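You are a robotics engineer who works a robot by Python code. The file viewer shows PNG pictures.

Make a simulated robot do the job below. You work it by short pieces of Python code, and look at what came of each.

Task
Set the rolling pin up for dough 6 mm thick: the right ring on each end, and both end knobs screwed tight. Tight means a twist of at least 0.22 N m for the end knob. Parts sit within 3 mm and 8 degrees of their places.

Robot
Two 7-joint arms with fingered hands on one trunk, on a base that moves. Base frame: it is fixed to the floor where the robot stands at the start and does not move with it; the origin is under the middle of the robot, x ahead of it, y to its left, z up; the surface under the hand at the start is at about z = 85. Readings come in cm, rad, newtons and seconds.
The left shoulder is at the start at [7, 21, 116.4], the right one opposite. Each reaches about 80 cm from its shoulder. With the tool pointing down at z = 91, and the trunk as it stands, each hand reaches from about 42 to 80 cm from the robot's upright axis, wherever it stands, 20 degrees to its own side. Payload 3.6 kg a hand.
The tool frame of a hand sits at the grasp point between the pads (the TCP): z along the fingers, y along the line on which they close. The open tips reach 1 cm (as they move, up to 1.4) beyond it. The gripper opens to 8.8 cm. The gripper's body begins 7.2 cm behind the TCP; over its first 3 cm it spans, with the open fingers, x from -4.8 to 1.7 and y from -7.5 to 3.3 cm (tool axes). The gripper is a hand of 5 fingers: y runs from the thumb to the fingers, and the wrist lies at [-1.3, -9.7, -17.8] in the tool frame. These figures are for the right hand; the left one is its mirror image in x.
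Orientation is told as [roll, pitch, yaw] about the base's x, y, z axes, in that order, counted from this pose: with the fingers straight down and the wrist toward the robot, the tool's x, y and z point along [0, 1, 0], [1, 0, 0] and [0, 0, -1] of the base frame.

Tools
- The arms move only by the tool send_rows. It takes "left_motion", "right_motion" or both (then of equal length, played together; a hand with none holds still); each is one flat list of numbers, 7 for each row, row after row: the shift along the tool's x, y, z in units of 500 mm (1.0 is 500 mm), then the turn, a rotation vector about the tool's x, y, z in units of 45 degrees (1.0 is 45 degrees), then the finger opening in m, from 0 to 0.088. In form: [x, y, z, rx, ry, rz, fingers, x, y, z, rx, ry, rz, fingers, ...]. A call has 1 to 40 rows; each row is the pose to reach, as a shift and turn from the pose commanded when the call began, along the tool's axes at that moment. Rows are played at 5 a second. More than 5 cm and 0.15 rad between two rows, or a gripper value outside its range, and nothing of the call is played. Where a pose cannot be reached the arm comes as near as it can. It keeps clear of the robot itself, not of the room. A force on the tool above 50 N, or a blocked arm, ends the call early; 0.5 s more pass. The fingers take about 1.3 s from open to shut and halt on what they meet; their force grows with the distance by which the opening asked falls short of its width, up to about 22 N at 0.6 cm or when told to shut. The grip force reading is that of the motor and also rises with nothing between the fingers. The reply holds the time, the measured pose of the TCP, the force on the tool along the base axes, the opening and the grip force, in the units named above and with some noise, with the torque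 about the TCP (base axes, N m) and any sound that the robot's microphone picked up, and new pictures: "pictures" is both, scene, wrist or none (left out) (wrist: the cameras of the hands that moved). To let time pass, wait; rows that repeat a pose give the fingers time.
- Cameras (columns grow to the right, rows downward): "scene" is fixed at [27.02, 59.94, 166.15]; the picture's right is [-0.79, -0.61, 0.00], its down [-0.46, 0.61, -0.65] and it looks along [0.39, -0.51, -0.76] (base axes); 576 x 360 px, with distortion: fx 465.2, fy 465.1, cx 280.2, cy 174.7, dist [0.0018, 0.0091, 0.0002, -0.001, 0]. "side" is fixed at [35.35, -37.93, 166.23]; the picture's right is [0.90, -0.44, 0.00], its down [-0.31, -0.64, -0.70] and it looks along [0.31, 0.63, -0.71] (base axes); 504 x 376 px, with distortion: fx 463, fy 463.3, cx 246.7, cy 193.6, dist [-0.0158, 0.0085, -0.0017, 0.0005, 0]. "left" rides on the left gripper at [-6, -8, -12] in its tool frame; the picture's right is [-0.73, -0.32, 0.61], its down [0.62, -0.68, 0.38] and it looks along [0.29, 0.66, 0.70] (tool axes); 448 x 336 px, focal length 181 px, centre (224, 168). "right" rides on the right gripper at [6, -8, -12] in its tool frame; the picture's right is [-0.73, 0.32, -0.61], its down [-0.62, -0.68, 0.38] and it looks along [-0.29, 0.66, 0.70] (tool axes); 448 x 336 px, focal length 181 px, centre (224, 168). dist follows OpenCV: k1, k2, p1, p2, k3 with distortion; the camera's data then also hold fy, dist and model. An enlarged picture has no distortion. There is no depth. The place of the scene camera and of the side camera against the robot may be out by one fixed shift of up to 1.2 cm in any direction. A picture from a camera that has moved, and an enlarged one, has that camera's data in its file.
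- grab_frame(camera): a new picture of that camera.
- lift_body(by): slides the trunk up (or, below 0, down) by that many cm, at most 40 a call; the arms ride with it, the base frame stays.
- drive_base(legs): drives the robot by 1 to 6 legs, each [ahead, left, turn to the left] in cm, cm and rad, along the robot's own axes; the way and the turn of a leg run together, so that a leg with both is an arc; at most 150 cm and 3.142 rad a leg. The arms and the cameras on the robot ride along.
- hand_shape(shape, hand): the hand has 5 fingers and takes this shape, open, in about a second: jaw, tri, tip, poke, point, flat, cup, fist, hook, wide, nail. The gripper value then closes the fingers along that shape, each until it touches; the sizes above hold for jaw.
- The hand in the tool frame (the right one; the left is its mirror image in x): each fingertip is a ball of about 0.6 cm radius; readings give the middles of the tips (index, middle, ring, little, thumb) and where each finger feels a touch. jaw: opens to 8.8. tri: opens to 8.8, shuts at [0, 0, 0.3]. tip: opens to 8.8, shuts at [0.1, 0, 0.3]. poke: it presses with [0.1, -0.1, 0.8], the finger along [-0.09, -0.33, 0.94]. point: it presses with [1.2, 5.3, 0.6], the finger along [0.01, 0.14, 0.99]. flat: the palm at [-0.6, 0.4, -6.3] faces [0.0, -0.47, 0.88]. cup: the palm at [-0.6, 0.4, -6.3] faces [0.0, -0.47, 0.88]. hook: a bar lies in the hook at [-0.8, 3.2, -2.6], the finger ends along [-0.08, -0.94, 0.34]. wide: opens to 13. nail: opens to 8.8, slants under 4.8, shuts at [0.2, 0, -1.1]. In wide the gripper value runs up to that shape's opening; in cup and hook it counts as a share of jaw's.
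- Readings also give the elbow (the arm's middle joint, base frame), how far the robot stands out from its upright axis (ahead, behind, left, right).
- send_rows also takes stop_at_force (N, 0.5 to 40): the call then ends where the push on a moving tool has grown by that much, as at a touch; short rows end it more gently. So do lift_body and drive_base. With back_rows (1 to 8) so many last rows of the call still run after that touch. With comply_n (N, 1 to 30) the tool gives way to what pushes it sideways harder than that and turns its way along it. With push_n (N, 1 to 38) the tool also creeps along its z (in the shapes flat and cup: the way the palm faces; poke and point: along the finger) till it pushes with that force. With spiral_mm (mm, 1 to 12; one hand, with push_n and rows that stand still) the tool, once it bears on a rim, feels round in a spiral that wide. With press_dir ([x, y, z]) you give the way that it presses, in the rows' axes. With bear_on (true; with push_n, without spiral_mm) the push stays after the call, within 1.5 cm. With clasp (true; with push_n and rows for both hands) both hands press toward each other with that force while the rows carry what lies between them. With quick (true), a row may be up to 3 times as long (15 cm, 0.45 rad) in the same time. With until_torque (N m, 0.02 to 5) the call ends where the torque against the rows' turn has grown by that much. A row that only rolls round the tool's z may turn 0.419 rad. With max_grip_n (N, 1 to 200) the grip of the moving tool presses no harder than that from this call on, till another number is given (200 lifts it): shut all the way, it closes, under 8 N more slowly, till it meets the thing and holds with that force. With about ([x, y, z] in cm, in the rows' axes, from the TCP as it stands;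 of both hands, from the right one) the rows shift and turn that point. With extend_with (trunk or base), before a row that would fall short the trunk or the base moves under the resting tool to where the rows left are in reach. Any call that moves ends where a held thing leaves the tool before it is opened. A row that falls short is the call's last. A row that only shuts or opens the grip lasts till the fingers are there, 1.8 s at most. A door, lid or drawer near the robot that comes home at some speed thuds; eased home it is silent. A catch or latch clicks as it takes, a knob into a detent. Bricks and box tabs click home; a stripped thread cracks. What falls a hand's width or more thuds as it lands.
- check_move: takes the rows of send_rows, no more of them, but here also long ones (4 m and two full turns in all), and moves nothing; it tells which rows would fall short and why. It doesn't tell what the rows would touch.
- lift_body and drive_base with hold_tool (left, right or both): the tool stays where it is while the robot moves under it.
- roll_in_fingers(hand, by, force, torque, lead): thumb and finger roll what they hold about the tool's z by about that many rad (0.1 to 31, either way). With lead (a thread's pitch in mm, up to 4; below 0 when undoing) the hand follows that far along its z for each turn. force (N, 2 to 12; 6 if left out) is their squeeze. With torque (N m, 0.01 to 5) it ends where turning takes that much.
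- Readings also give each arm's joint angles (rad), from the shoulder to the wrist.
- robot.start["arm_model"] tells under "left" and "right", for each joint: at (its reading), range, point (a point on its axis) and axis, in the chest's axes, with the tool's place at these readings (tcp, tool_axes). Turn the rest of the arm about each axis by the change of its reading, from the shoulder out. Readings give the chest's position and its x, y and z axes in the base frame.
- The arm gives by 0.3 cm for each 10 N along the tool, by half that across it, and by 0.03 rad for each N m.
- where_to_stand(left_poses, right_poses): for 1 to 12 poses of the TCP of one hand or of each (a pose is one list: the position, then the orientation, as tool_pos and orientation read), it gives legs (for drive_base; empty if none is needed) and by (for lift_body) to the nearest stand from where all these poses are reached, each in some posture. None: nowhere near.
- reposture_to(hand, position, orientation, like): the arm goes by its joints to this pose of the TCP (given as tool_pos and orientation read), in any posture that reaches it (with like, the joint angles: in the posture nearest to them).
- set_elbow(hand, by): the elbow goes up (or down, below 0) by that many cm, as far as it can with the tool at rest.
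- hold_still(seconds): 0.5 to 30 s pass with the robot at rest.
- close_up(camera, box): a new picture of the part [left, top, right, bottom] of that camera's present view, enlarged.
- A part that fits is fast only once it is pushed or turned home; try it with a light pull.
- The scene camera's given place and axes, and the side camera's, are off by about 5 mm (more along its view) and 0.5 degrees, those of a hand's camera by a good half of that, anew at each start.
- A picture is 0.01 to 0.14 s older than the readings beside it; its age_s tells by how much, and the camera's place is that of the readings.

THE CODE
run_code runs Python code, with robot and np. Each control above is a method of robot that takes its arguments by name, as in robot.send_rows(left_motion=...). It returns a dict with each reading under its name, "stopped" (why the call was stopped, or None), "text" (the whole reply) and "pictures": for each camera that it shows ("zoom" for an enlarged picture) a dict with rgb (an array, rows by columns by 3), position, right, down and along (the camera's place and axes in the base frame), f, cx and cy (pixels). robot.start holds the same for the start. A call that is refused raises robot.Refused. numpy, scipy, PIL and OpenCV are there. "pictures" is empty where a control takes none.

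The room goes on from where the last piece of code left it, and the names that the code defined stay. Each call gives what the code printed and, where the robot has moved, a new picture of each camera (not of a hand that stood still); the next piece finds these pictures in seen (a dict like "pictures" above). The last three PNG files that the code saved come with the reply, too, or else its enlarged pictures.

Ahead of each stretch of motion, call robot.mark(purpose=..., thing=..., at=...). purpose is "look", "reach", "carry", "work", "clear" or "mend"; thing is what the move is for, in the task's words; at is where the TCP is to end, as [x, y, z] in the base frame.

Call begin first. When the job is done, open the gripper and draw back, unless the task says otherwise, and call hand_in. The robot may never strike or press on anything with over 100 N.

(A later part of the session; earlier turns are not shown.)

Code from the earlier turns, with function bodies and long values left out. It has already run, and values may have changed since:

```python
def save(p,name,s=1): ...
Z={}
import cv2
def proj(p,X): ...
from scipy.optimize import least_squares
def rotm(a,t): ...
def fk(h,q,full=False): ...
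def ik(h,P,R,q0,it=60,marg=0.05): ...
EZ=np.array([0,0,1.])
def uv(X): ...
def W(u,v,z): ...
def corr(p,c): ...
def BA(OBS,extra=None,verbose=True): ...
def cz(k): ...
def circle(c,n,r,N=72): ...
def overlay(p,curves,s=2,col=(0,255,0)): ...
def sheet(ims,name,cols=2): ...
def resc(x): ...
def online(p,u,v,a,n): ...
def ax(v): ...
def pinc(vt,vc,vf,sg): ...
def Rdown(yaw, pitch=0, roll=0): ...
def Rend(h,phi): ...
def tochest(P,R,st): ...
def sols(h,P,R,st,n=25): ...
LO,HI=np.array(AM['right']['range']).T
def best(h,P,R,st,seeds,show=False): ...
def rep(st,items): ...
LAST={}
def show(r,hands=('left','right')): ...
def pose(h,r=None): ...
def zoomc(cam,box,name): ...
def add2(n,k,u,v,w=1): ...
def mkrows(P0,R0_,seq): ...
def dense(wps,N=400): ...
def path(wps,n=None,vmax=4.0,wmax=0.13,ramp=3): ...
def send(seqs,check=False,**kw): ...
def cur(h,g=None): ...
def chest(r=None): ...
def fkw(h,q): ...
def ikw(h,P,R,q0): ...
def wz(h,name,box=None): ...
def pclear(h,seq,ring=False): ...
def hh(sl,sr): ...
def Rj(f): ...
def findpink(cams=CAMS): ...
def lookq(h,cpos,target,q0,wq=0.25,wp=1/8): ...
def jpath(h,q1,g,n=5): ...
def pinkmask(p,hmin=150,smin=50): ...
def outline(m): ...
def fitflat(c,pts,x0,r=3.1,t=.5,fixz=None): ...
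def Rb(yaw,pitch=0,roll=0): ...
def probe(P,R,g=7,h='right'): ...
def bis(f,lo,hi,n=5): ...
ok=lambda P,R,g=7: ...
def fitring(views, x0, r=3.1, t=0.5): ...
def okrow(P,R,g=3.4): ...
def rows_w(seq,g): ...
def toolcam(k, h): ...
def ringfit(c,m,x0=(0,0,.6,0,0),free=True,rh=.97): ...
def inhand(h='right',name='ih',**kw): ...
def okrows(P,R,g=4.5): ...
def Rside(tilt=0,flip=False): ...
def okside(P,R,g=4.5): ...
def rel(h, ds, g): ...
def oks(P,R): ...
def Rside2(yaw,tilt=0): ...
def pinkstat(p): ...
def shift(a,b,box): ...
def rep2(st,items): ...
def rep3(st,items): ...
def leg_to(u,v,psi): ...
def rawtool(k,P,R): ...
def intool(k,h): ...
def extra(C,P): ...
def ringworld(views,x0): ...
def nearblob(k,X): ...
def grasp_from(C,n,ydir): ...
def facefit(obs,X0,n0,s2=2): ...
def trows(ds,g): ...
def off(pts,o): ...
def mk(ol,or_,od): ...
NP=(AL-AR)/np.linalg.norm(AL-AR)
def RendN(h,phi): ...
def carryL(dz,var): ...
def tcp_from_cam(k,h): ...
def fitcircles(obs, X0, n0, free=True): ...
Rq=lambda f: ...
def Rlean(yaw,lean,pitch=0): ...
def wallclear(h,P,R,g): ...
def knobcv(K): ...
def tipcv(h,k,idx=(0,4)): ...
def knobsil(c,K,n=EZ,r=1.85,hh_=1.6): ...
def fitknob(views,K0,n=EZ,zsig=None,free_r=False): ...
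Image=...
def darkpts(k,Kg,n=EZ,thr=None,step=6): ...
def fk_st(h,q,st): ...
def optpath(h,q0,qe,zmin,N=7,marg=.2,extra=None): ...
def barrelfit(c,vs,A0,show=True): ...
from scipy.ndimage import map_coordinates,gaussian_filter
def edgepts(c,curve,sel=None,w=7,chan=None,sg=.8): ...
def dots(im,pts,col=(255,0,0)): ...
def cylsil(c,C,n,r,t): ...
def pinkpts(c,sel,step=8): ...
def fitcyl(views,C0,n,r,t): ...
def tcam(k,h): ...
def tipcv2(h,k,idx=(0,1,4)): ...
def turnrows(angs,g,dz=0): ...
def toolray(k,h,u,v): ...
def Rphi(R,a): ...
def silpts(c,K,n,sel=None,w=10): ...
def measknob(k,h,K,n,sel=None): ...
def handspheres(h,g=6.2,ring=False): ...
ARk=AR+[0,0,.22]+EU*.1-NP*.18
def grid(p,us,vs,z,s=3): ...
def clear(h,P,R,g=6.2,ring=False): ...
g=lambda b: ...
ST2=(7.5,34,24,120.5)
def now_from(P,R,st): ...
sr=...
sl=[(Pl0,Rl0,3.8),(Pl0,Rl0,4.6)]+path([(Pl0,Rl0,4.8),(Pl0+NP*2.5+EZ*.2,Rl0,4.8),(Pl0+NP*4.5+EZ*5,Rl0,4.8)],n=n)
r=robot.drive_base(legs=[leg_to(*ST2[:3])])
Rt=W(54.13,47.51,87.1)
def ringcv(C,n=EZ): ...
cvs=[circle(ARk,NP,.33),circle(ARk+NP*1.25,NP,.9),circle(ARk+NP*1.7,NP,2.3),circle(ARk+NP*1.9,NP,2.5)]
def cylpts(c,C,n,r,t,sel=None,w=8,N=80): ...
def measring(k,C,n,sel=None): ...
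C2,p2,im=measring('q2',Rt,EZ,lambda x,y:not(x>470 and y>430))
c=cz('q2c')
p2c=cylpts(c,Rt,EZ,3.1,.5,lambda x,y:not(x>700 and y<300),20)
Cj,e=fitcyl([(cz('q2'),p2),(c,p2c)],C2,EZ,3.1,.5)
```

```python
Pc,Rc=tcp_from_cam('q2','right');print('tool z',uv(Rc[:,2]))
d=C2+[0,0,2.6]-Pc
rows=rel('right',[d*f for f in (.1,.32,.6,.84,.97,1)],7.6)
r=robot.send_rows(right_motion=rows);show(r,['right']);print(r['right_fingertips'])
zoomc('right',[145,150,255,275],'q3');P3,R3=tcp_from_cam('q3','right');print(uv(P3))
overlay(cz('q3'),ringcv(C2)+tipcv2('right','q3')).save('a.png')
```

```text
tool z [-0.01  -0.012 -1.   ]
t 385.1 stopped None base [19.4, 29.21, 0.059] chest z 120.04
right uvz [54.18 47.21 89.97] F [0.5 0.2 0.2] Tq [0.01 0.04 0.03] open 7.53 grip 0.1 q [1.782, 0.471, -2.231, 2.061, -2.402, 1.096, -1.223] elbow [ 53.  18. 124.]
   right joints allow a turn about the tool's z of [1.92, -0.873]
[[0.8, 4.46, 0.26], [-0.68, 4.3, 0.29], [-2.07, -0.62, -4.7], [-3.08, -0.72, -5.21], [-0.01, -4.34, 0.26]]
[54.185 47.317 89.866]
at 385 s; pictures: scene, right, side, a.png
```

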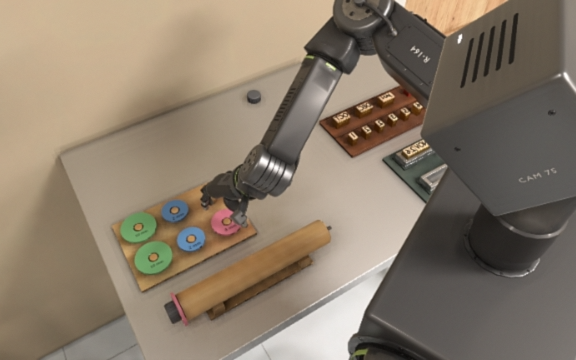

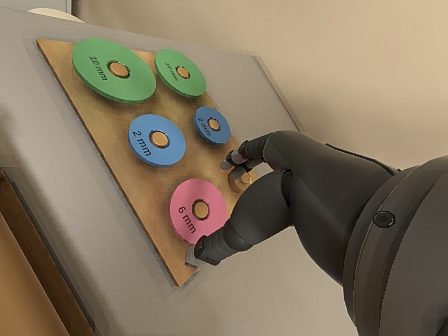

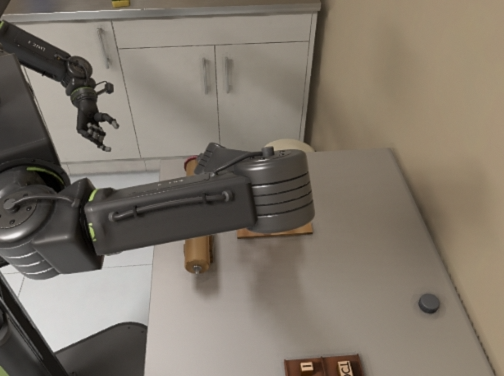

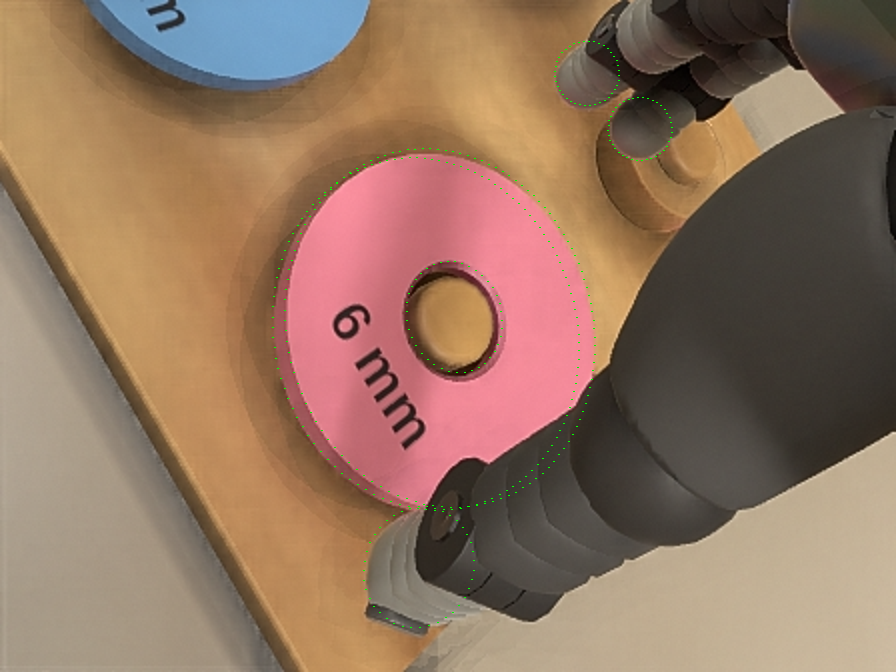

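```python
zoomc('right',[160,170,240,252],'q4')
C4,p4,im=measring('q4',C2,EZ,lambda x,y:not(x+y*1.1>1050 and y>380));im.save('a.png')
print('in tool',R3.T@(C4-P3))
def f(x):
    o=[]
    for c,pts in((cz('q2'),p2),(cz('q4'),p4)):
        H=cylsil(c,x[:3],EZ,x[3],.5);sc=np.linalg.norm(x[:3]-c['position'])/c['f'];o+=[cv2.pointPolygonTest(H,(u/2-.25,v/2-.25),True)*sc for u,v in pts]
    return np.array(o)
x0=np.r_[C4,3.1];s=least_squares(lambda d:f(x0+d-10),np.full(4,10.),diff_step=1e-3,loss='soft_l1',f_scale=.03);x=x0+s.x-10;print('two views',uv(x[:3]),x[3],np.std(s.fun))
sheet([Image.fromarray(Z[k]['rgb']) for k in('r3','r3b','r4','r5','l22','l23','l24','l25')],'b.png',cols=4)
```

```text
q4 ring face [54.216 47.385 87.241] rms 0.011 59
in tool [0.06  0.089 2.625]
two views [54.368 47.388 86.992] 3.1492236971134506 0.023517093686948272
at 385 s; pictures: a.png, b.png
```

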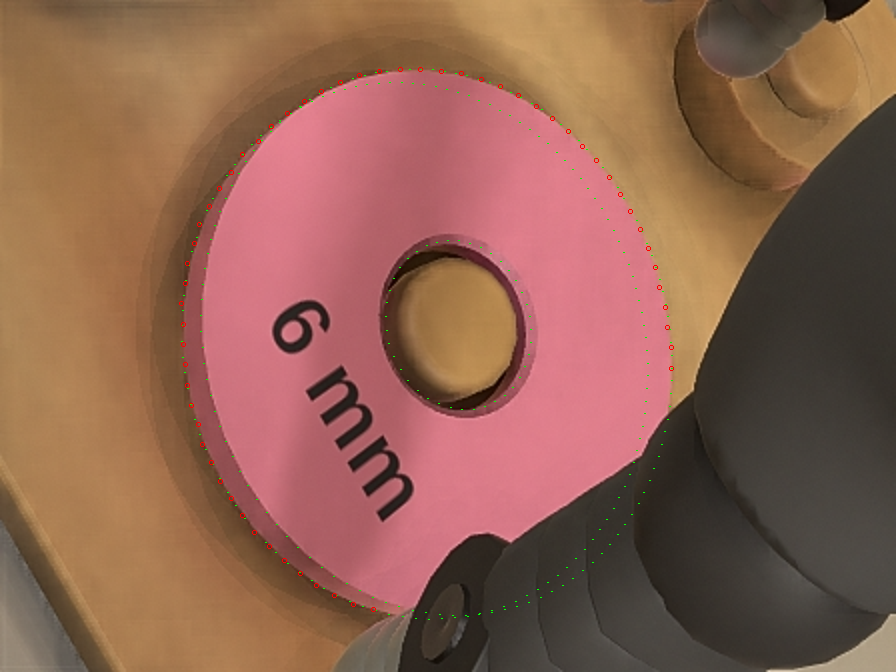

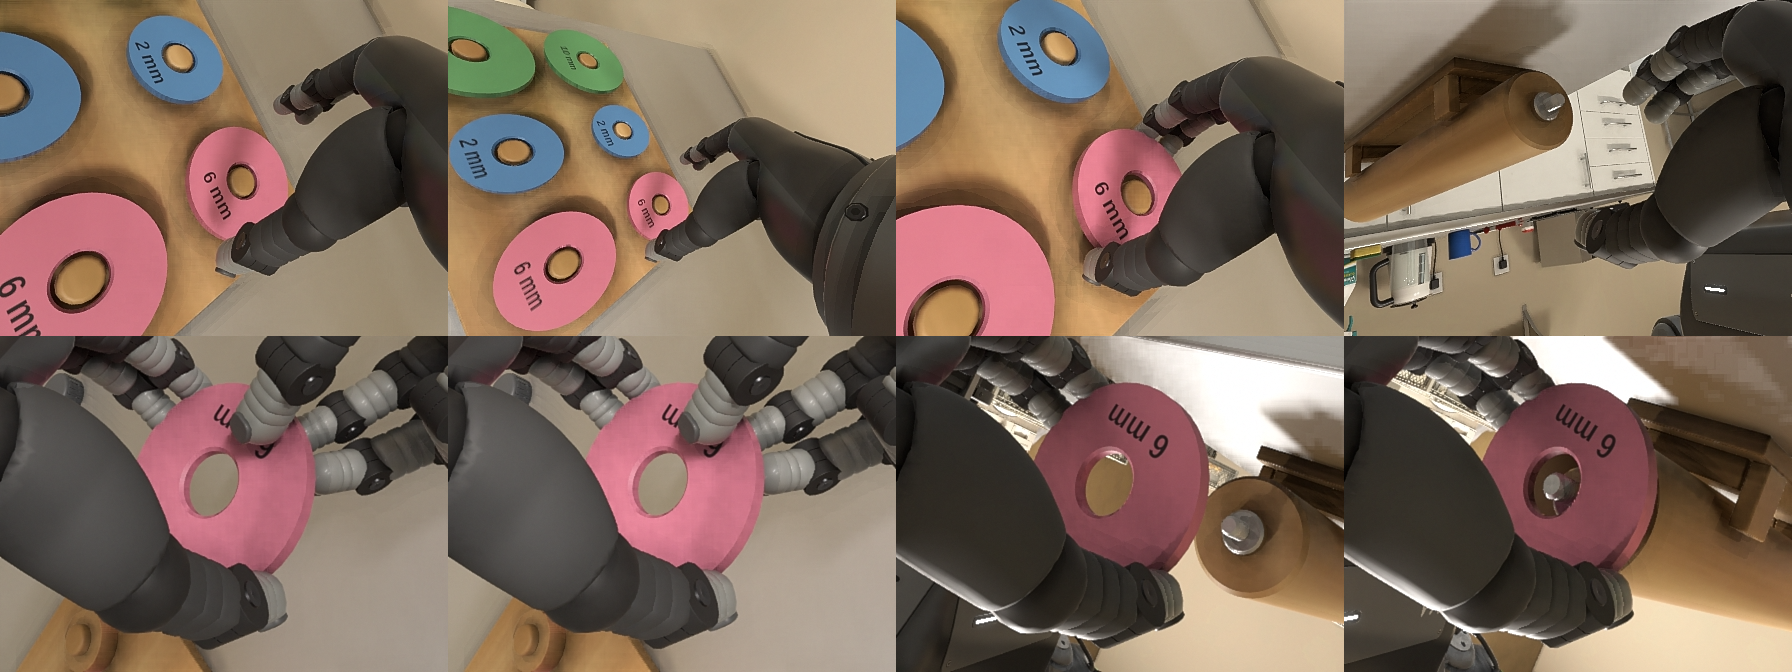

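```python
ims=[]
for k,h,sel in (('r4','right',lambda x,y:x<500 and y<480),('l24','left',lambda x,y:(x>400 and y<470) ),('l22','left',lambda x,y:(x>400 and y<110) or (y>330 and x>540 and y<470) or (x<420 and y<190))):
    P,R=tcp_from_cam(k,h);n=-R[:,2];C0=P+R[:,2]*.1
    C,pp,im=measring(k,C0,n,sel);ims.append(im)
    t=R.T@(C-P);o=R.T@(cz(k)['position']-P);d=(t-o);s=-(o[:2]@d[:2])/(d[:2]@d[:2])
    print(k,'top in tool',t,'-> if centred',o+d*s,'r_eff',3.1*s)
sheet(ims,'a.png',cols=3)
```

```text
r4 ring face [62.384 47.482 87.353] rms 0.026 33
r4 top in tool [-0.111  0.105 -0.155] -> if centred [-0.02  -0.015 -0.333] r_eff 3.0534525660941747
l24 ring face [40.938 72.569 89.801] rms 0.015 35
l24 top in tool [ 0.066  0.089 -0.019] -> if centred [-0.001  0.001 -0.149] r_eff 3.065626910607024
l22 ring face [52.784 33.578 95.821] rms 0.019 25
l22 top in tool [ 0.028  0.063 -0.001] -> if centred [-0.012  0.009 -0.08 ] r_eff 3.0789935707015657
at 385 s; pictures: none, as the robot has not moved
```

```python
rays=[];ims=[]
for k in ('r_board','r2_board','r3','r3b','r4','rb','q1','q2','q4'):
    c=cz(k);q=proj(c,Rt[None])[0]
    if not(0<q[0]<c['rgb'].shape[1] and 0<q[1]<c['rgb'].shape[0]): print(k,'out');continue
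    try:
        C=Rt+[0,0,.1]
        for w in(8,4):
            pp=cylpts(c,C,EZ,3.1,.5,None,w);C,e=fitcyl([(c,pp)],C,EZ,3.1,.5)
        print(k,'cam',np.round(uv(c['position']),1),'dist',round(np.linalg.norm(C-c['position']),1),'ring',uv(C),e,len(pp),'px/cm',round(c['f']/np.linalg.norm(C-c['position'])))
        rays.append((c['position'],(C-c['position'])/np.linalg.norm(C-c['position']),k))
    except Exception as ex: print(k,ex)
def cross(rays):
    A=sum(np.eye(3)-np.outer(d,d) for o,d,k in rays);b=sum((np.eye(3)-np.outer(d,d))@o for o,d,k in rays);X=np.linalg.solve(A,b)
    return X,[(k,round(float(np.linalg.norm(np.cross(X-o,d))),2)) for o,d,k in rays]
X,res=cross(rays);print(uv(X),res)
```

```text
r_board out
r2_board cam [ 55.8  39.9 120.7] dist 33.7 ring [54.192 47.437 87.894] 0.031 45 px/cm 10
r3 cam [ 52.2  48.8 102.4] dist 15.1 ring [54.139 47.526 87.497] 0.01 37 px/cm 21
r3b cam [ 52.2  48.8 102.4] dist 15.1 ring [54.137 47.551 87.573] 0.026 77 px/cm 13
r4 cam [52.4 48.8 99.2] dist 12.0 ring [54.258 47.418 87.343] 0.009 23 px/cm 28
rb cam [ 34.8  51.5 110.7] dist 30.7 ring [54.064 47.465 87.215] 0.037 80 px/cm 9
q1 cam [ 44.4  50.3 106.4] dist 21.6 ring [54.198 47.483 87.328] 0.021 67 px/cm 20
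q2 cam [ 44.4  50.3 106.4] dist 21.6 ring [54.209 47.458 87.299] 0.014 67 px/cm 38
q4 cam [ 44.6  49.3 101.9] dist 17.7 ring [54.219 47.386 87.237] 0.014 63 px/cm 42
[54.185 47.476 87.272] [('r2_board', 0.1), ('r3', 0.03), ('r3b', 0.05), ('r4', 0.1), ('rb', 0.13), ('q1', 0.04), ('q2', 0.04), ('q4', 0.08)]
at 385 s; pictures: none, as the robot has not moved
```

```python
def big(k,box,s=4):
    return Image.fromarray(Z[k]['rgb']).crop(box).resize(((box[2]-box[0])*s,(box[3]-box[1])*s),Image.BICUBIC)
out=[]
for k,h,box in (('r4','right',(160,90,320,300)),('l24','left',(110,20,330,300))):
    P,R=tcp_from_cam(k,h);c=cz(k);sx=1 if h=='right' else -1
    cvs_=ringcv(P+R[:,2]*.05,-R[:,2])+[circle(P+R@t,P+R@t-c['position'],.6,40) for t in(np.array([.7,3.55,.3]),np.array([-.7,3.55,.3]),np.array([0,-3.6,.3]))]
    im=overlay(c,cvs_,s=4).crop(tuple(4*b for b in box));out.append(im);print(k,uv(P))
sheet(out,'a.png')
```

```text
r4 [62.238 47.525 87.198]
l24 [41.048 72.55  89.798]
at 385 s; pictures: a.png
```

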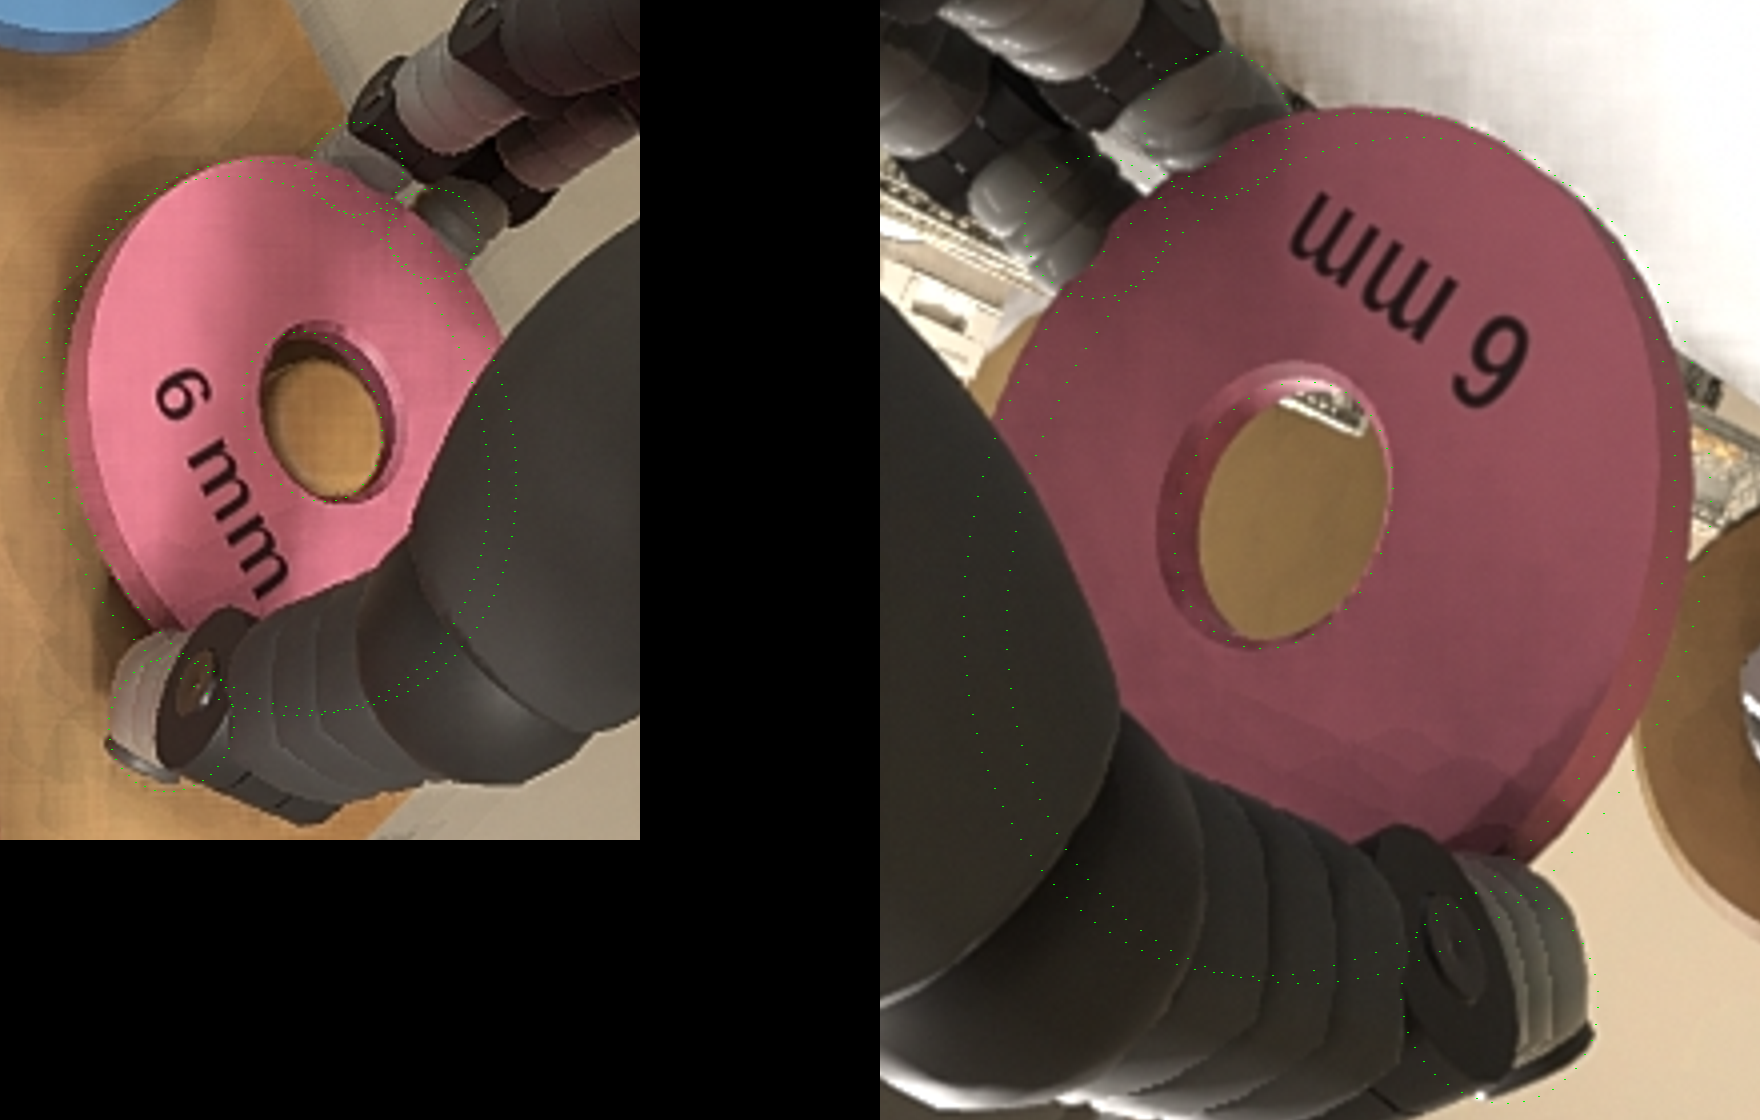

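View /workdir/runs/start0/a.png

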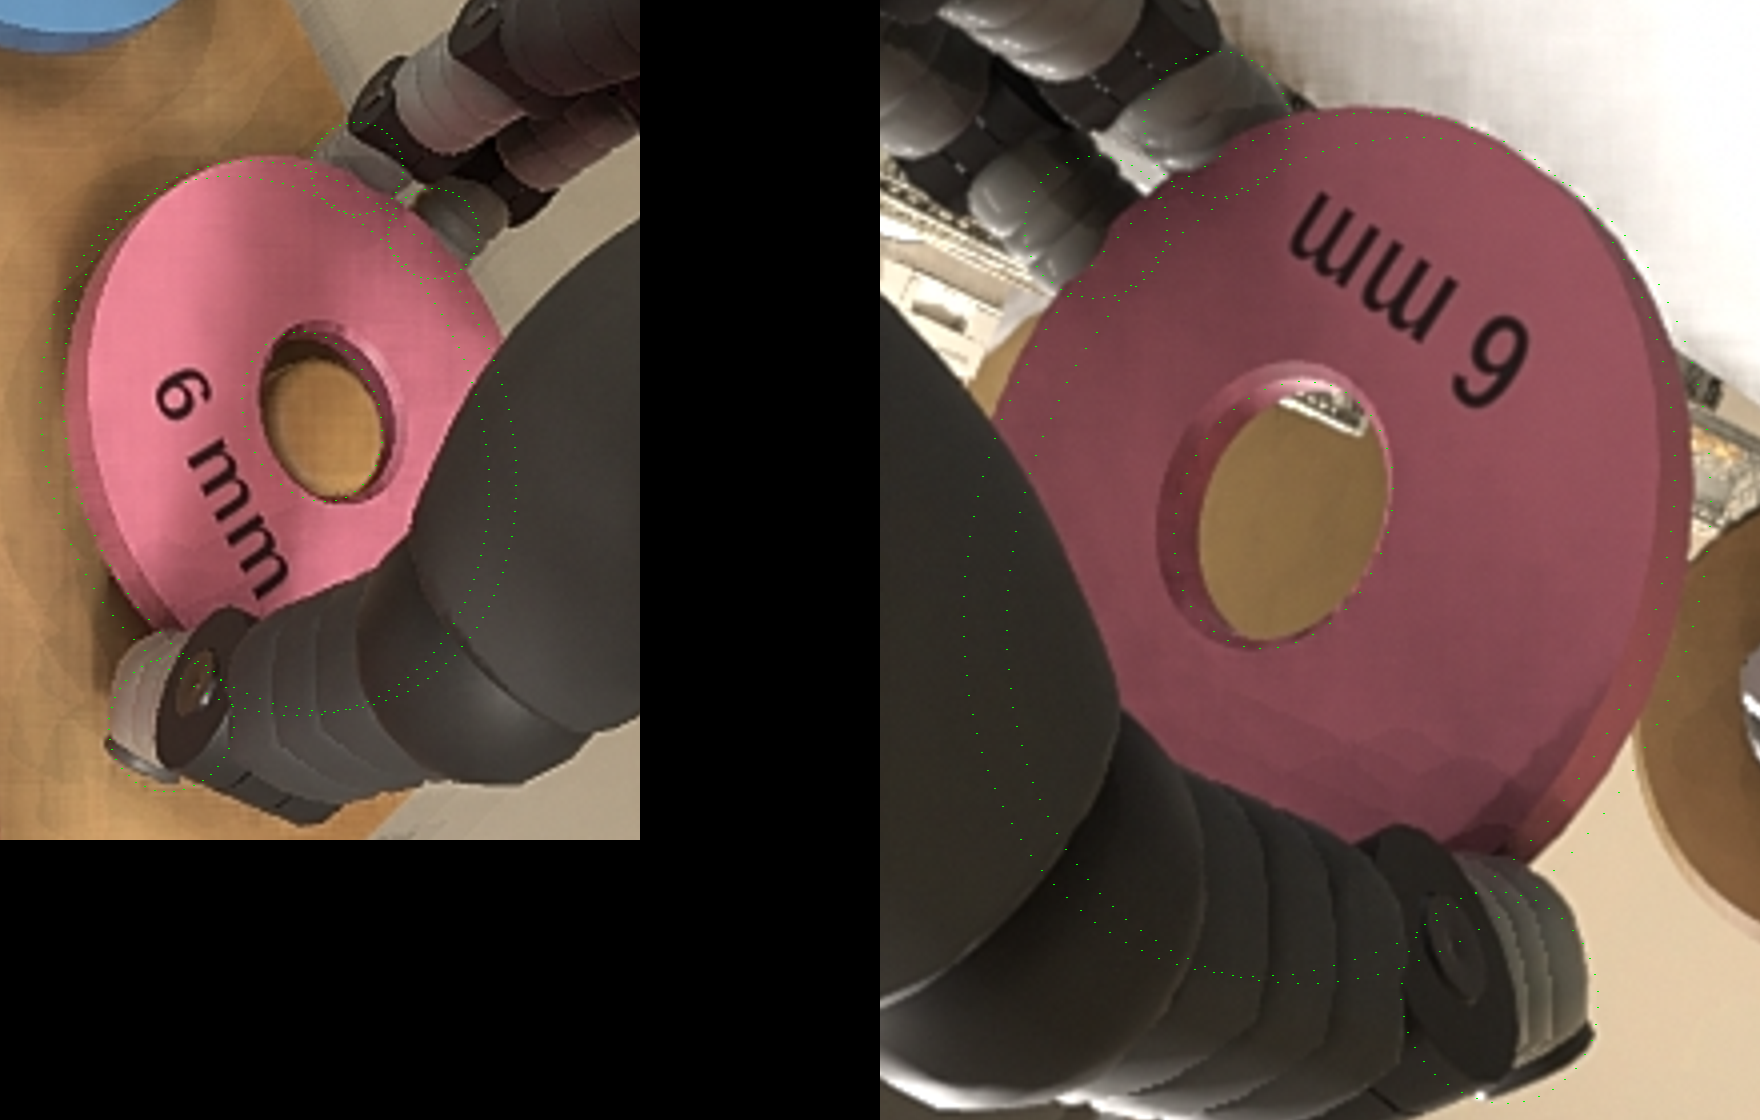

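```python
d=np.array([.06,.04,2.6])
r=robot.send_rows(right_motion=trows([d*f for f in (.12,.4,.7,.9,1,1)],7.2),stop_at_force=2.5);show(r,['right']);print(r['right_fingertips'])
zoomc('right',[165,150,260,262],'q5');P5,R5=tcp_from_cam('q5','right');print(uv(P5))
C5,p5,im=measring('q5',C4,EZ,lambda x,y:not(x*.75+y>780));print('in tool',R5.T@(C5-P5))
dots(overlay(cz('q5'),ringcv(P5+R5[:,2]*.03,-R5[:,2])+tipcv2('right','q5')),p5).save('a.png')
```

```text
t 386.8 stopped None base [19.4, 29.21, 0.059] chest z 120.04
right uvz [54.3  47.24 87.47] F [0.4 0.3 0.5] Tq [-0.01  0.03  0.  ] open 7.09 grip 0.1 q [1.716, 0.454, -2.246, 2.021, -2.468, 1.087, -1.194] elbow [ 53.  19. 122.]
   right joints allow a turn about the tool's z of [1.92, -0.873]
[[0.78, 4.14, 0.38], [-0.7, 4.25, 0.27], [-2.05, -0.55, -4.56], [-3.09, -0.83, -5.1], [-0.04, -4.23, 0.28]]
[54.095 47.421 87.275]
q5 ring face [54.046 47.479 87.278] rms 0.015 49
in tool [ 0.073 -0.02  -0.003]
at 387 s; pictures: scene, right, side, a.png
```

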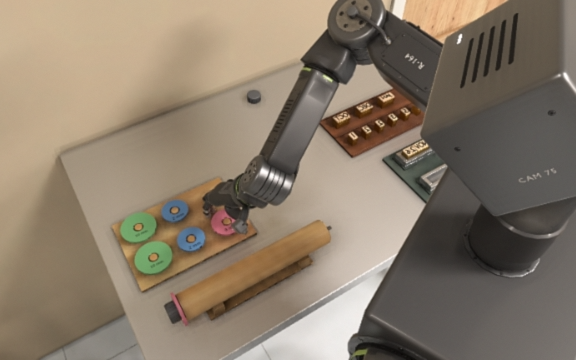

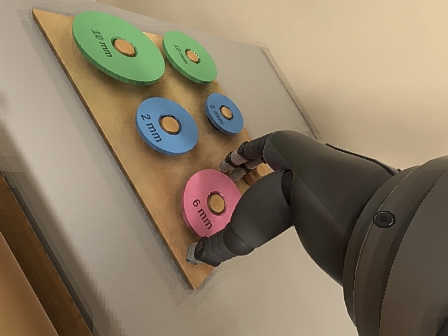

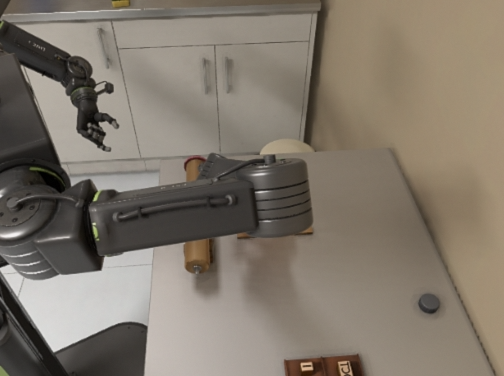

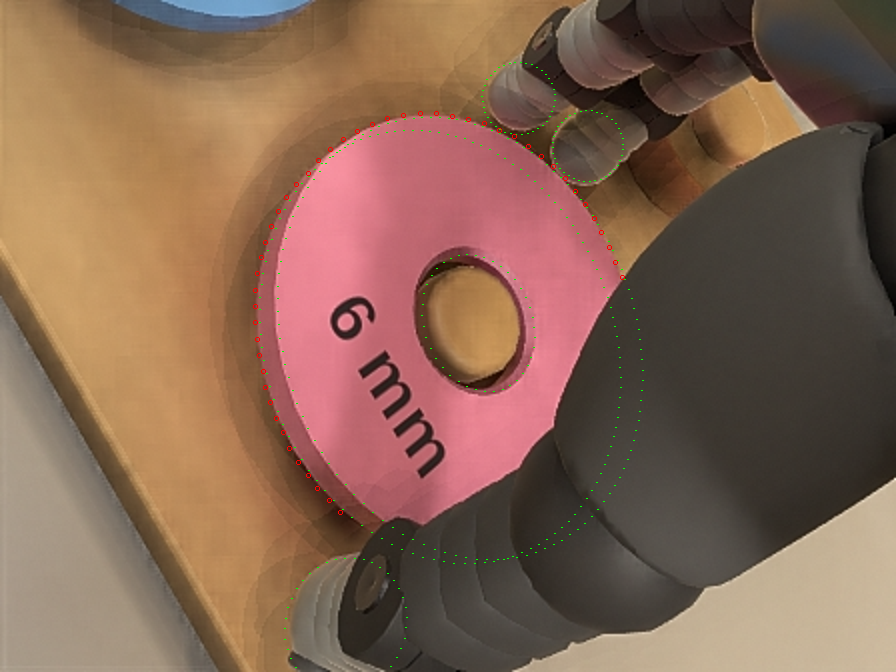

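```python
r=robot.send_rows(right_motion=trows([[0,0,0]]*3,5.0),max_grip_n=5);show(r,['right']);print(r['right_fingertips'])
def ringchk(k):
    zoomc('right',[165,150,260,262],k);P,R=tcp_from_cam(k,'right');print('tcp',uv(P))
    C,p,im=measring(k,P+R[:,2]*.03,-R[:,2],lambda x,y:not(x*.75+y>740) and not(x>470 and y<190));t=R.T@(C-P);print('in tool',t)
    return t,dots(overlay(cz(k),ringcv(P+R[:,2]*.03,-R[:,2])+tipcv2('right',k)),p)
t,im=ringchk('q6');im.save('a.png')
```

```text
t 388.3 stopped None base [19.4, 29.21, 0.059] chest z 120.04
right uvz [54.29 47.27 87.5 ] F [-0.9 -0.1 -1.1] Tq [ 0.01  0.01 -0.04] open 5.53 grip 5.3 q [1.716, 0.454, -2.246, 2.021, -2.468, 1.087, -1.196] elbow [ 53.  19. 122.]
   left_mean force [0.01, 0.26, -0.04]
   right_mean force [-0.28, 0.01, -0.09]
   right_touch [[0.59, 3.0, 0.19], [-0.53, 2.93, 0.31], None, None, [-0.04, -3.08, 0.21]]
   right joints allow a turn about the tool's z of [1.92, -0.873]
[[0.77, 3.44, 0.3], [-0.66, 3.33, 0.33], [-2.1, -0.56, -5.19], [-2.98, -0.59, -5.71], [-0.04, -3.5, 0.28]]
tcp [54.092 47.449 87.307]
q6 ring face [54.116 47.488 87.316] rms 0.021 39
in tool [ 0.025  0.039 -0.01 ]
at 388 s; pictures: scene, right, side, a.png
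```

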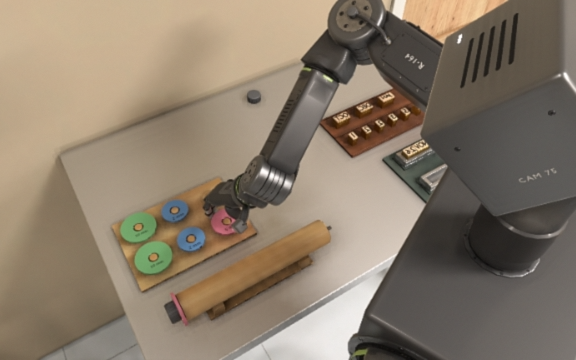

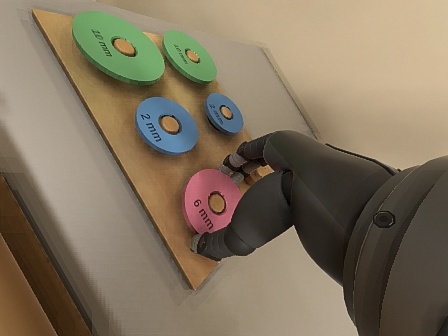

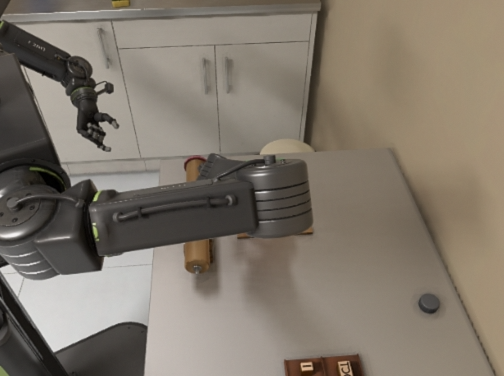

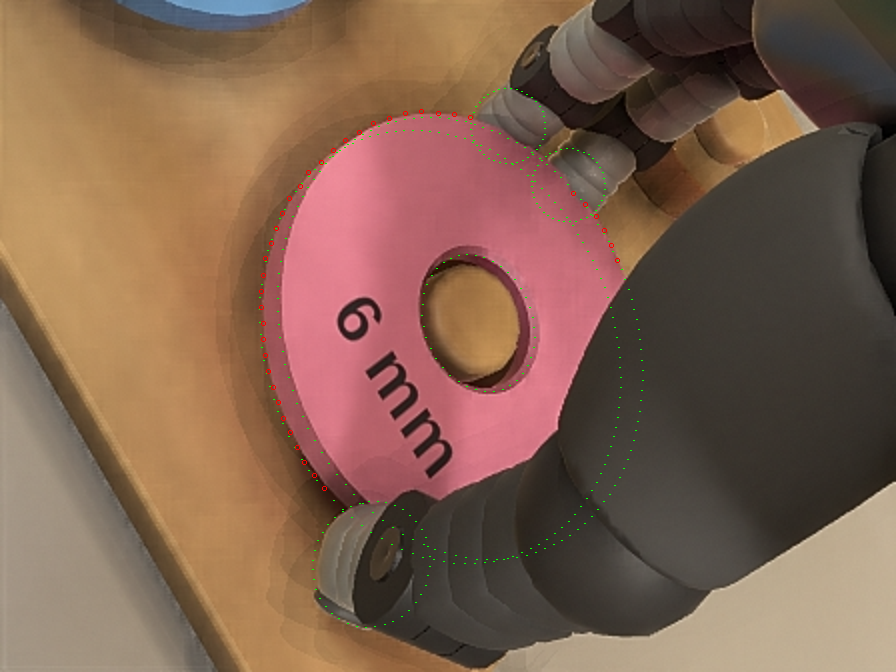

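```python
robot.mark(purpose='carry',thing='6 mm ring',at=[float(x) for x in ARk+NP*1.15])
r=robot.send_rows(right_motion=trows([[0,0,-d] for d in(.15,.5,1.0,1.4,1.5)],5.0));show(r,['right'])
t1,im1=ringchk('q7')
r=robot.hand_shape(shape='tri',hand='left');show(r,['right']);print(r['right_fingertips'])
t2,im2=ringchk('q8');im1.save('a.png');im2.save('b.png')
```

```text
t 389.7 stopped None base [19.4, 29.21, 0.059] chest z 120.04
right uvz [54.4  47.25 88.89] F [-0.5  0.2 -0.6] Tq [-0.02 -0.01  0.03] open 5.51 grip 5.1 q [1.749, 0.464, -2.234, 2.042, -2.431, 1.094, -1.213] elbow [ 53.  19. 123.]
   right_touch [[0.61, 2.98, 0.24], [-0.56, 2.94, 0.27], None, None, [-0.04, -3.11, 0.17]]
   right joints allow a turn about the tool's z of [1.92, -0.873]
tcp [54.239 47.417 88.716]
q7 ring face [54.281 47.475 88.695] rms 0.018 37
in tool [0.035 0.063 0.019]
t 390.6 stopped None base [19.4, 29.21, 0.059] chest z 120.04
right uvz [54.36 47.27 88.88] F [ 0.1 -0.2 -0.3] Tq [ 0.   -0.03  0.01] open 5.51 grip 5.2 q [1.749, 0.464, -2.234, 2.042, -2.431, 1.094, -1.213] elbow [ 53.  19. 123.]
   right_touch [[0.6, 3.03, 0.28], [-0.58, 2.9, 0.35], None, None, [-0.07, -3.12, 0.25]]
[[0.77, 3.44, 0.3], [-0.66, 3.33, 0.33], [-2.04, -0.51, -5.27], [-3.11, -0.44, -5.78], [-0.04, -3.47, 0.15]]
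tcp [54.204 47.436 88.708]
q8 ring face [54.238 47.491 88.7  ] rms 0.019 38
in tool [0.035 0.053 0.007]
at 391 s; pictures: scene, right, left, side, a.png, b.png
```

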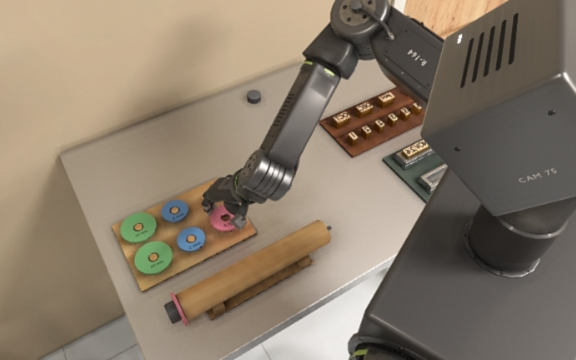

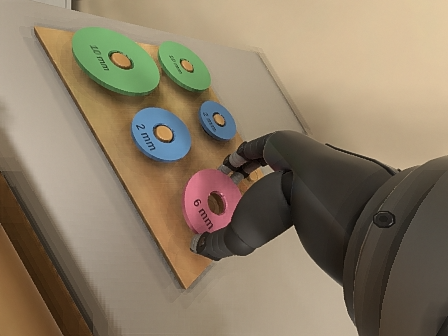

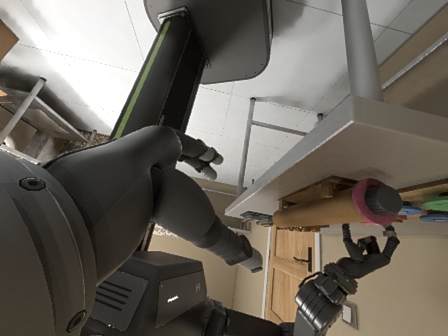

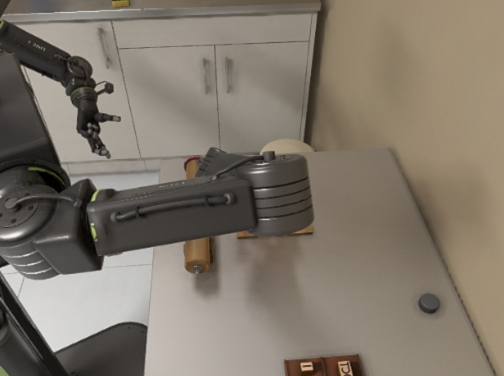

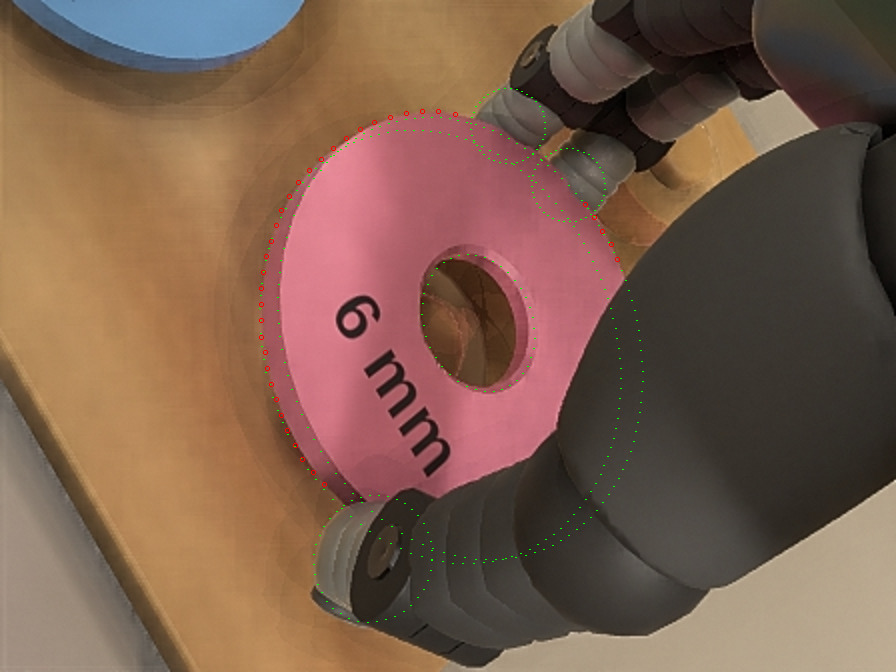

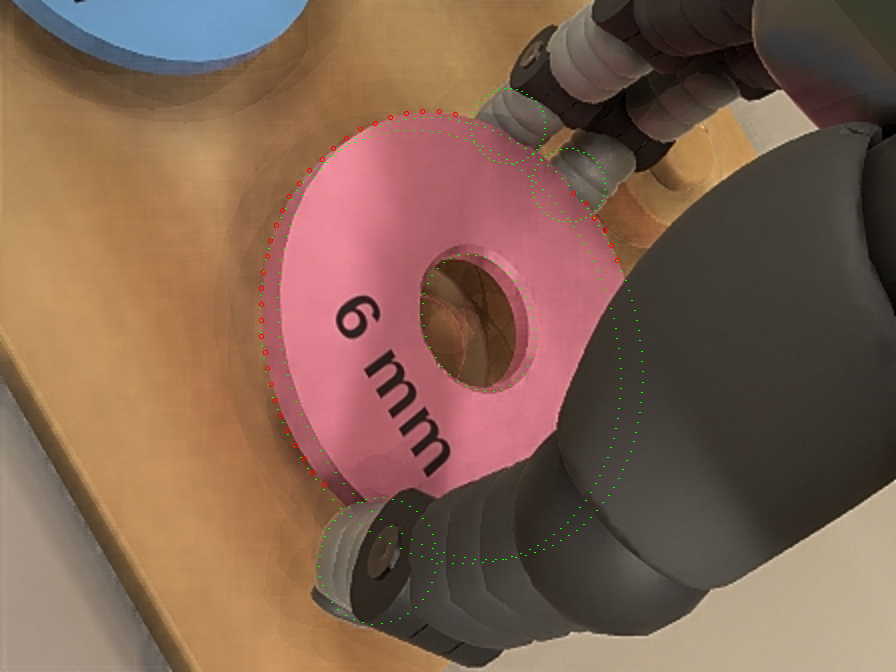

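```python
def optpath2(h,q0,qe,zmin,g,ring=False,N=7,marg=.22,umin=None):
    init=np.array([q0+(qe-q0)*f for f in np.linspace(0,1,N+2)[1:-1]])
    def f(x):
        Q=np.r_[[q0],x.reshape(N,7),[qe]];PR=[fkw(h,q) for q in Q];P=np.array([p for p,r in PR])
        o=[np.diff(Q,axis=0).ravel()*1.0,np.diff(P,axis=0).ravel()*.08,np.diff(P,2,axis=0).ravel()*.15]
        o.append(np.maximum(0,marg-np.minimum(Q-LO,HI-Q)[1:-1]).ravel()*8)
        o.append(np.array([[max(0,zmin-v) for v in clear(h,p,r,g,ring).values()] for p,r in PR[1:-1]]).ravel()*.6)
        if umin: o.append(np.maximum(0,umin-uv(P)[:,0])*.3)
        return np.concatenate(o)
    s=least_squares(f,init.ravel(),max_nfev=40);return np.r_[[q0],s.x.reshape(N,7),[qe]]
def qwps(h,Q,g,Pe,Re):
    P0,R0_=pose(h);d=P0-fkw(h,Q[0])[0];o=[]
    for i,q in enumerate(Q[1:-1]):
        P,R=fkw(h,q);print(np.round(q,2),np.round(uv(P),1));o.append((P+d*(1-(i+1)/(len(Q)-1)),R,g))
    return [(P0,R0_,g)]+o+[(Pe,Re,g)]
RE=RendN('right',56)
Pq=ARk-NP*4.0+[0,0,.6]
q0=np.array(LAST['r']['right_joint angles']);qe,e=ikw('right',Pq,RE,[1.1,1.48,-1.95,2.02,-0.45,0.88,-1.16]);print(qe,e)
Q=optpath2('right',q0,qe,3.0,5.6,True,umin=41)
wr=qwps('right',Q,5.0,Pq,RE)
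RH=Rdown(-.4,14);Pph=W(41.1,50,89.3)-RH[:,2]*7.5
q0=np.array(LAST['r']['left_joint angles']);qe,e=ikw('left',Pph,RH,[1.9,0.3,-2.1,2.2,-2.0,0.99,-1.44]);print(qe,e)
Ql=optpath2('left',q0,qe,4.0,8)
wl=qwps('left',Ql,7.0,Pph,RH)
print(len(path(wr,vmax=3,wmax=.12)),len(path(wl,vmax=3.5,wmax=.135)))
```

```text
[ 1.078  1.513 -1.961  2.056 -0.379  0.876 -1.174] 1.3742089975350417e-05
[ 1.79  0.59 -2.15  2.12 -2.22  1.15 -1.21] [52.8 44.  91.6]
[ 1.77  0.76 -2.06  2.14 -1.94  1.14 -1.19] [51.5 41.  93. ]
[ 1.73  0.93 -2.    2.13 -1.67  1.13 -1.16] [50.1 38.  93.7]
[ 1.66  1.09 -1.95  2.1  -1.4   1.12 -1.13] [48.5 35.1 94. ]
[ 1.56  1.24 -1.93  2.07 -1.14  1.1  -1.1 ] [46.9 32.4 93.9]
[ 1.43  1.37 -1.93  2.04 -0.87  1.07 -1.06] [45.  30.1 93.3]
[ 1.26  1.46 -1.95  2.04 -0.57  1.   -1.04] [43.  28.6 92.2]
[ 1.979  0.334 -2.106  2.16  -1.906  0.965 -1.634] 4.788515331008354e-05
[ 1.25  1.67 -1.82  2.14 -0.73  1.04 -1.37] [23.7 66.9 95.7]
[ 1.4   1.52 -1.83  2.17 -0.91  1.06 -1.42] [26.7 64.3 96.7]
[ 1.54  1.35 -1.85  2.2  -1.08  1.07 -1.47] [29.6 61.8 97.7]
[ 1.67  1.16 -1.88  2.24 -1.27  1.06 -1.52] [32.4 59.4 98.5]
[ 1.79  0.96 -1.92  2.26 -1.45  1.05 -1.57] [35.1 57.  99. ]
[ 1.88  0.74 -1.97  2.26 -1.64  1.03 -1.61] [37.8 54.6 99. ]
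[ 1.93  0.54 -2.04  2.22 -1.77  1.   -1.62] [40.4 52.3 98. ]
28 25
at 391 s; pictures: none, as the robot has not moved
```

```python
sr=path(wr,n=29);sl=path(wl,n=29)
pclear('right',sr,True);pclear('left',sl);hh(sl,sr)
c=send({'left':sl,'right':sr},check=True);print(c['text'])
```

```text
right table [3.5 4.2 5.1 5.5 5.6 5.7 5.7 5.7 5.6 5.6 5.5 5.4 5.3 5.2 5.  4.8 4.6 4.4 4.1 3.8 3.6 3.4 3.3 3.1 2.9 2.6 1.8 1.2 0.9]
right board [ 1.   1.7  2.6  3.   3.2  3.4  3.7  4.2  4.8  5.5  6.3  6.9  7.5  8.   8.7  9.3  9.9 10.5 11.1 11.7 12.2 12.7 13.2 13.7 14.1 14.7 15.5 16.1 16.3]
right pin [6.3 6.  5.6 5.4 5.3 5.3 5.3 5.4 5.5 5.7 5.4 5.1 4.6 4.2 3.8 3.5 3.2 2.9 2.8 2.8 2.9 3.1 3.3 3.3 3.5 3.9 4.4 4.6 4.8]
right stamps [29.7 29.1 28.  27.  25.8 24.7 23.5 22.3 21.2 20.2 19.3 18.4 17.7 17.  16.6 16.  15.  14.3 13.4 12.4 11.4 10.6  9.6  8.5  7.2  5.7  3.6  2.1  1.5]
left table [12.3 11.9 11.2 10.5  9.8  9.2  8.5  8.   7.6  7.5  7.6  8.   8.2  8.6  9.   9.3  9.7 10.  10.3 10.5 10.7 11.  11.2 11.1 10.8 10.5 10.2 10.   9.8]
left board [28.2 27.8 27.2 26.7 25.8 24.8 23.8 22.9 21.9 20.9 19.7 18.6 17.6 16.7 15.9 15.1 14.5 14.  13.6 13.2 12.7 12.3 12.  11.2 10.2  9.3  8.5  8.   7.8]
left pin [18.3 17.8 16.9 15.8 14.7 13.7 12.6 11.6 10.6  9.6  8.6  7.6  6.6  5.8  5.2  4.8  4.6  4.5  4.4  4.2  4.1  4.   4.2  4.2  4.2  4.5  4.8  5.   5. ]
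left stamps [58.7 58.2 57.6 56.9 56.3 55.6 55.  54.4 53.8 53.2 52.3 51.5 50.7 49.9 49.1 48.4 47.7 47.1 46.4 45.8 45.2 44.6 44.  42.9 41.3 39.8 38.4 37.5 37.1]
hand-hand [27.3 27.3 27.2 27.2 27.4 27.8 28.2 28.8 29.3 29.5 28.9 28.3 27.8 27.3 27.  26.5 26.1 25.6 25.2 24.8 24.4 23.9 23.2 22.4 21.5 21.  20.7 20.8 20.8]
every row is in reach
left fingertips at the last pose, as now bent (base frame): [[62.2, 28.7, 95.1], [62.4, 30.1, 95.0], [59.3, 32.8, 101.1], [59.8, 33.7, 101.8], [53.5, 32.8, 97.6]]
right fingertips at the last pose, as now bent (base frame): [[45.9, 11.9, 87.4], [45.2, 12.2, 88.7], [45.3, 6.1, 92.0], [44.6, 5.8, 92.8], [50.7, 9.9, 91.9]]
at 391 s; pictures: scene, side
```

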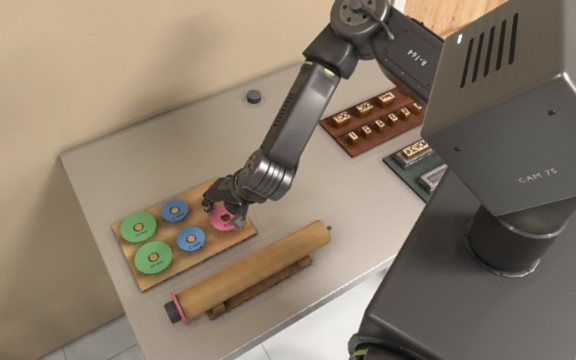

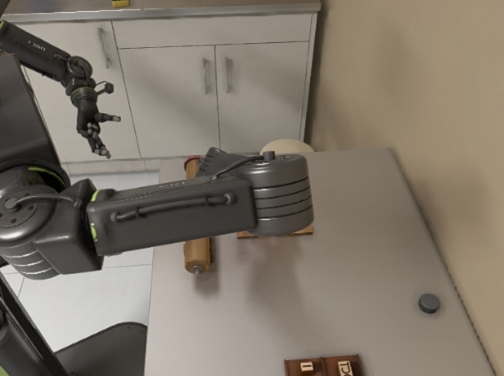

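```python
r=send({'left':sl,'right':sr});print(r['right_fingertips'])
t3,im=ringchk('q9');im.save('a.png')
zoomc('right',[120,160,260,275],'q10');overlay(cz('q10'),cvs).save('b.png')
zoomc('left',[200,110,400,300],'lb');overlay(cz('lb'),[circle(ARk+NP*k,NP,2.5) for k in (8,14,19,25,31.5)]).save('c.png')
```

```text
t 397.7 stopped None base [19.4, 29.21, 0.059] chest z 119.94
left uvz [42.91 49.97 96.42] F [-0.4  0.3  0.3] Tq [-0.03 -0.   -0.01] open 7.17 grip 0.0 q [1.768, 0.426, -1.897, 2.171, -1.974, 1.182, -1.717] elbow [ 27.  77. 124.]
right uvz [40.72 27.27 90.01] F [-0.4 -0.7  0.3] Tq [-0.02 -0.02 -0.01] open 5.45 grip 5.0 q [1.326, 1.518, -2.215, 2.075, -0.377, 0.866, -1.176] elbow [ 38.  -9. 117.]
   right_touch [[0.61, 2.99, 0.31], [-0.58, 2.86, 0.32], None, None, [0.01, -3.08, 0.18]]
   left joints allow a turn about the tool's z of [0.698, -1.571]
   right joints allow a turn about the tool's z of [0.873, -1.222]
[[0.77, 3.44, 0.3], [-0.66, 3.33, 0.33], [-2.04, -0.51, -5.27], [-3.11, -0.44, -5.78], [-0.04, -3.47, 0.15]]
tcp [40.794 27.391 89.788]
q9 ring face [40.678 27.455 89.806] rms 0.034 38
in tool [-0.08   0.086  0.063]
at 398 s; pictures: scene, right, left, side, a.png, b.png, c.png
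```

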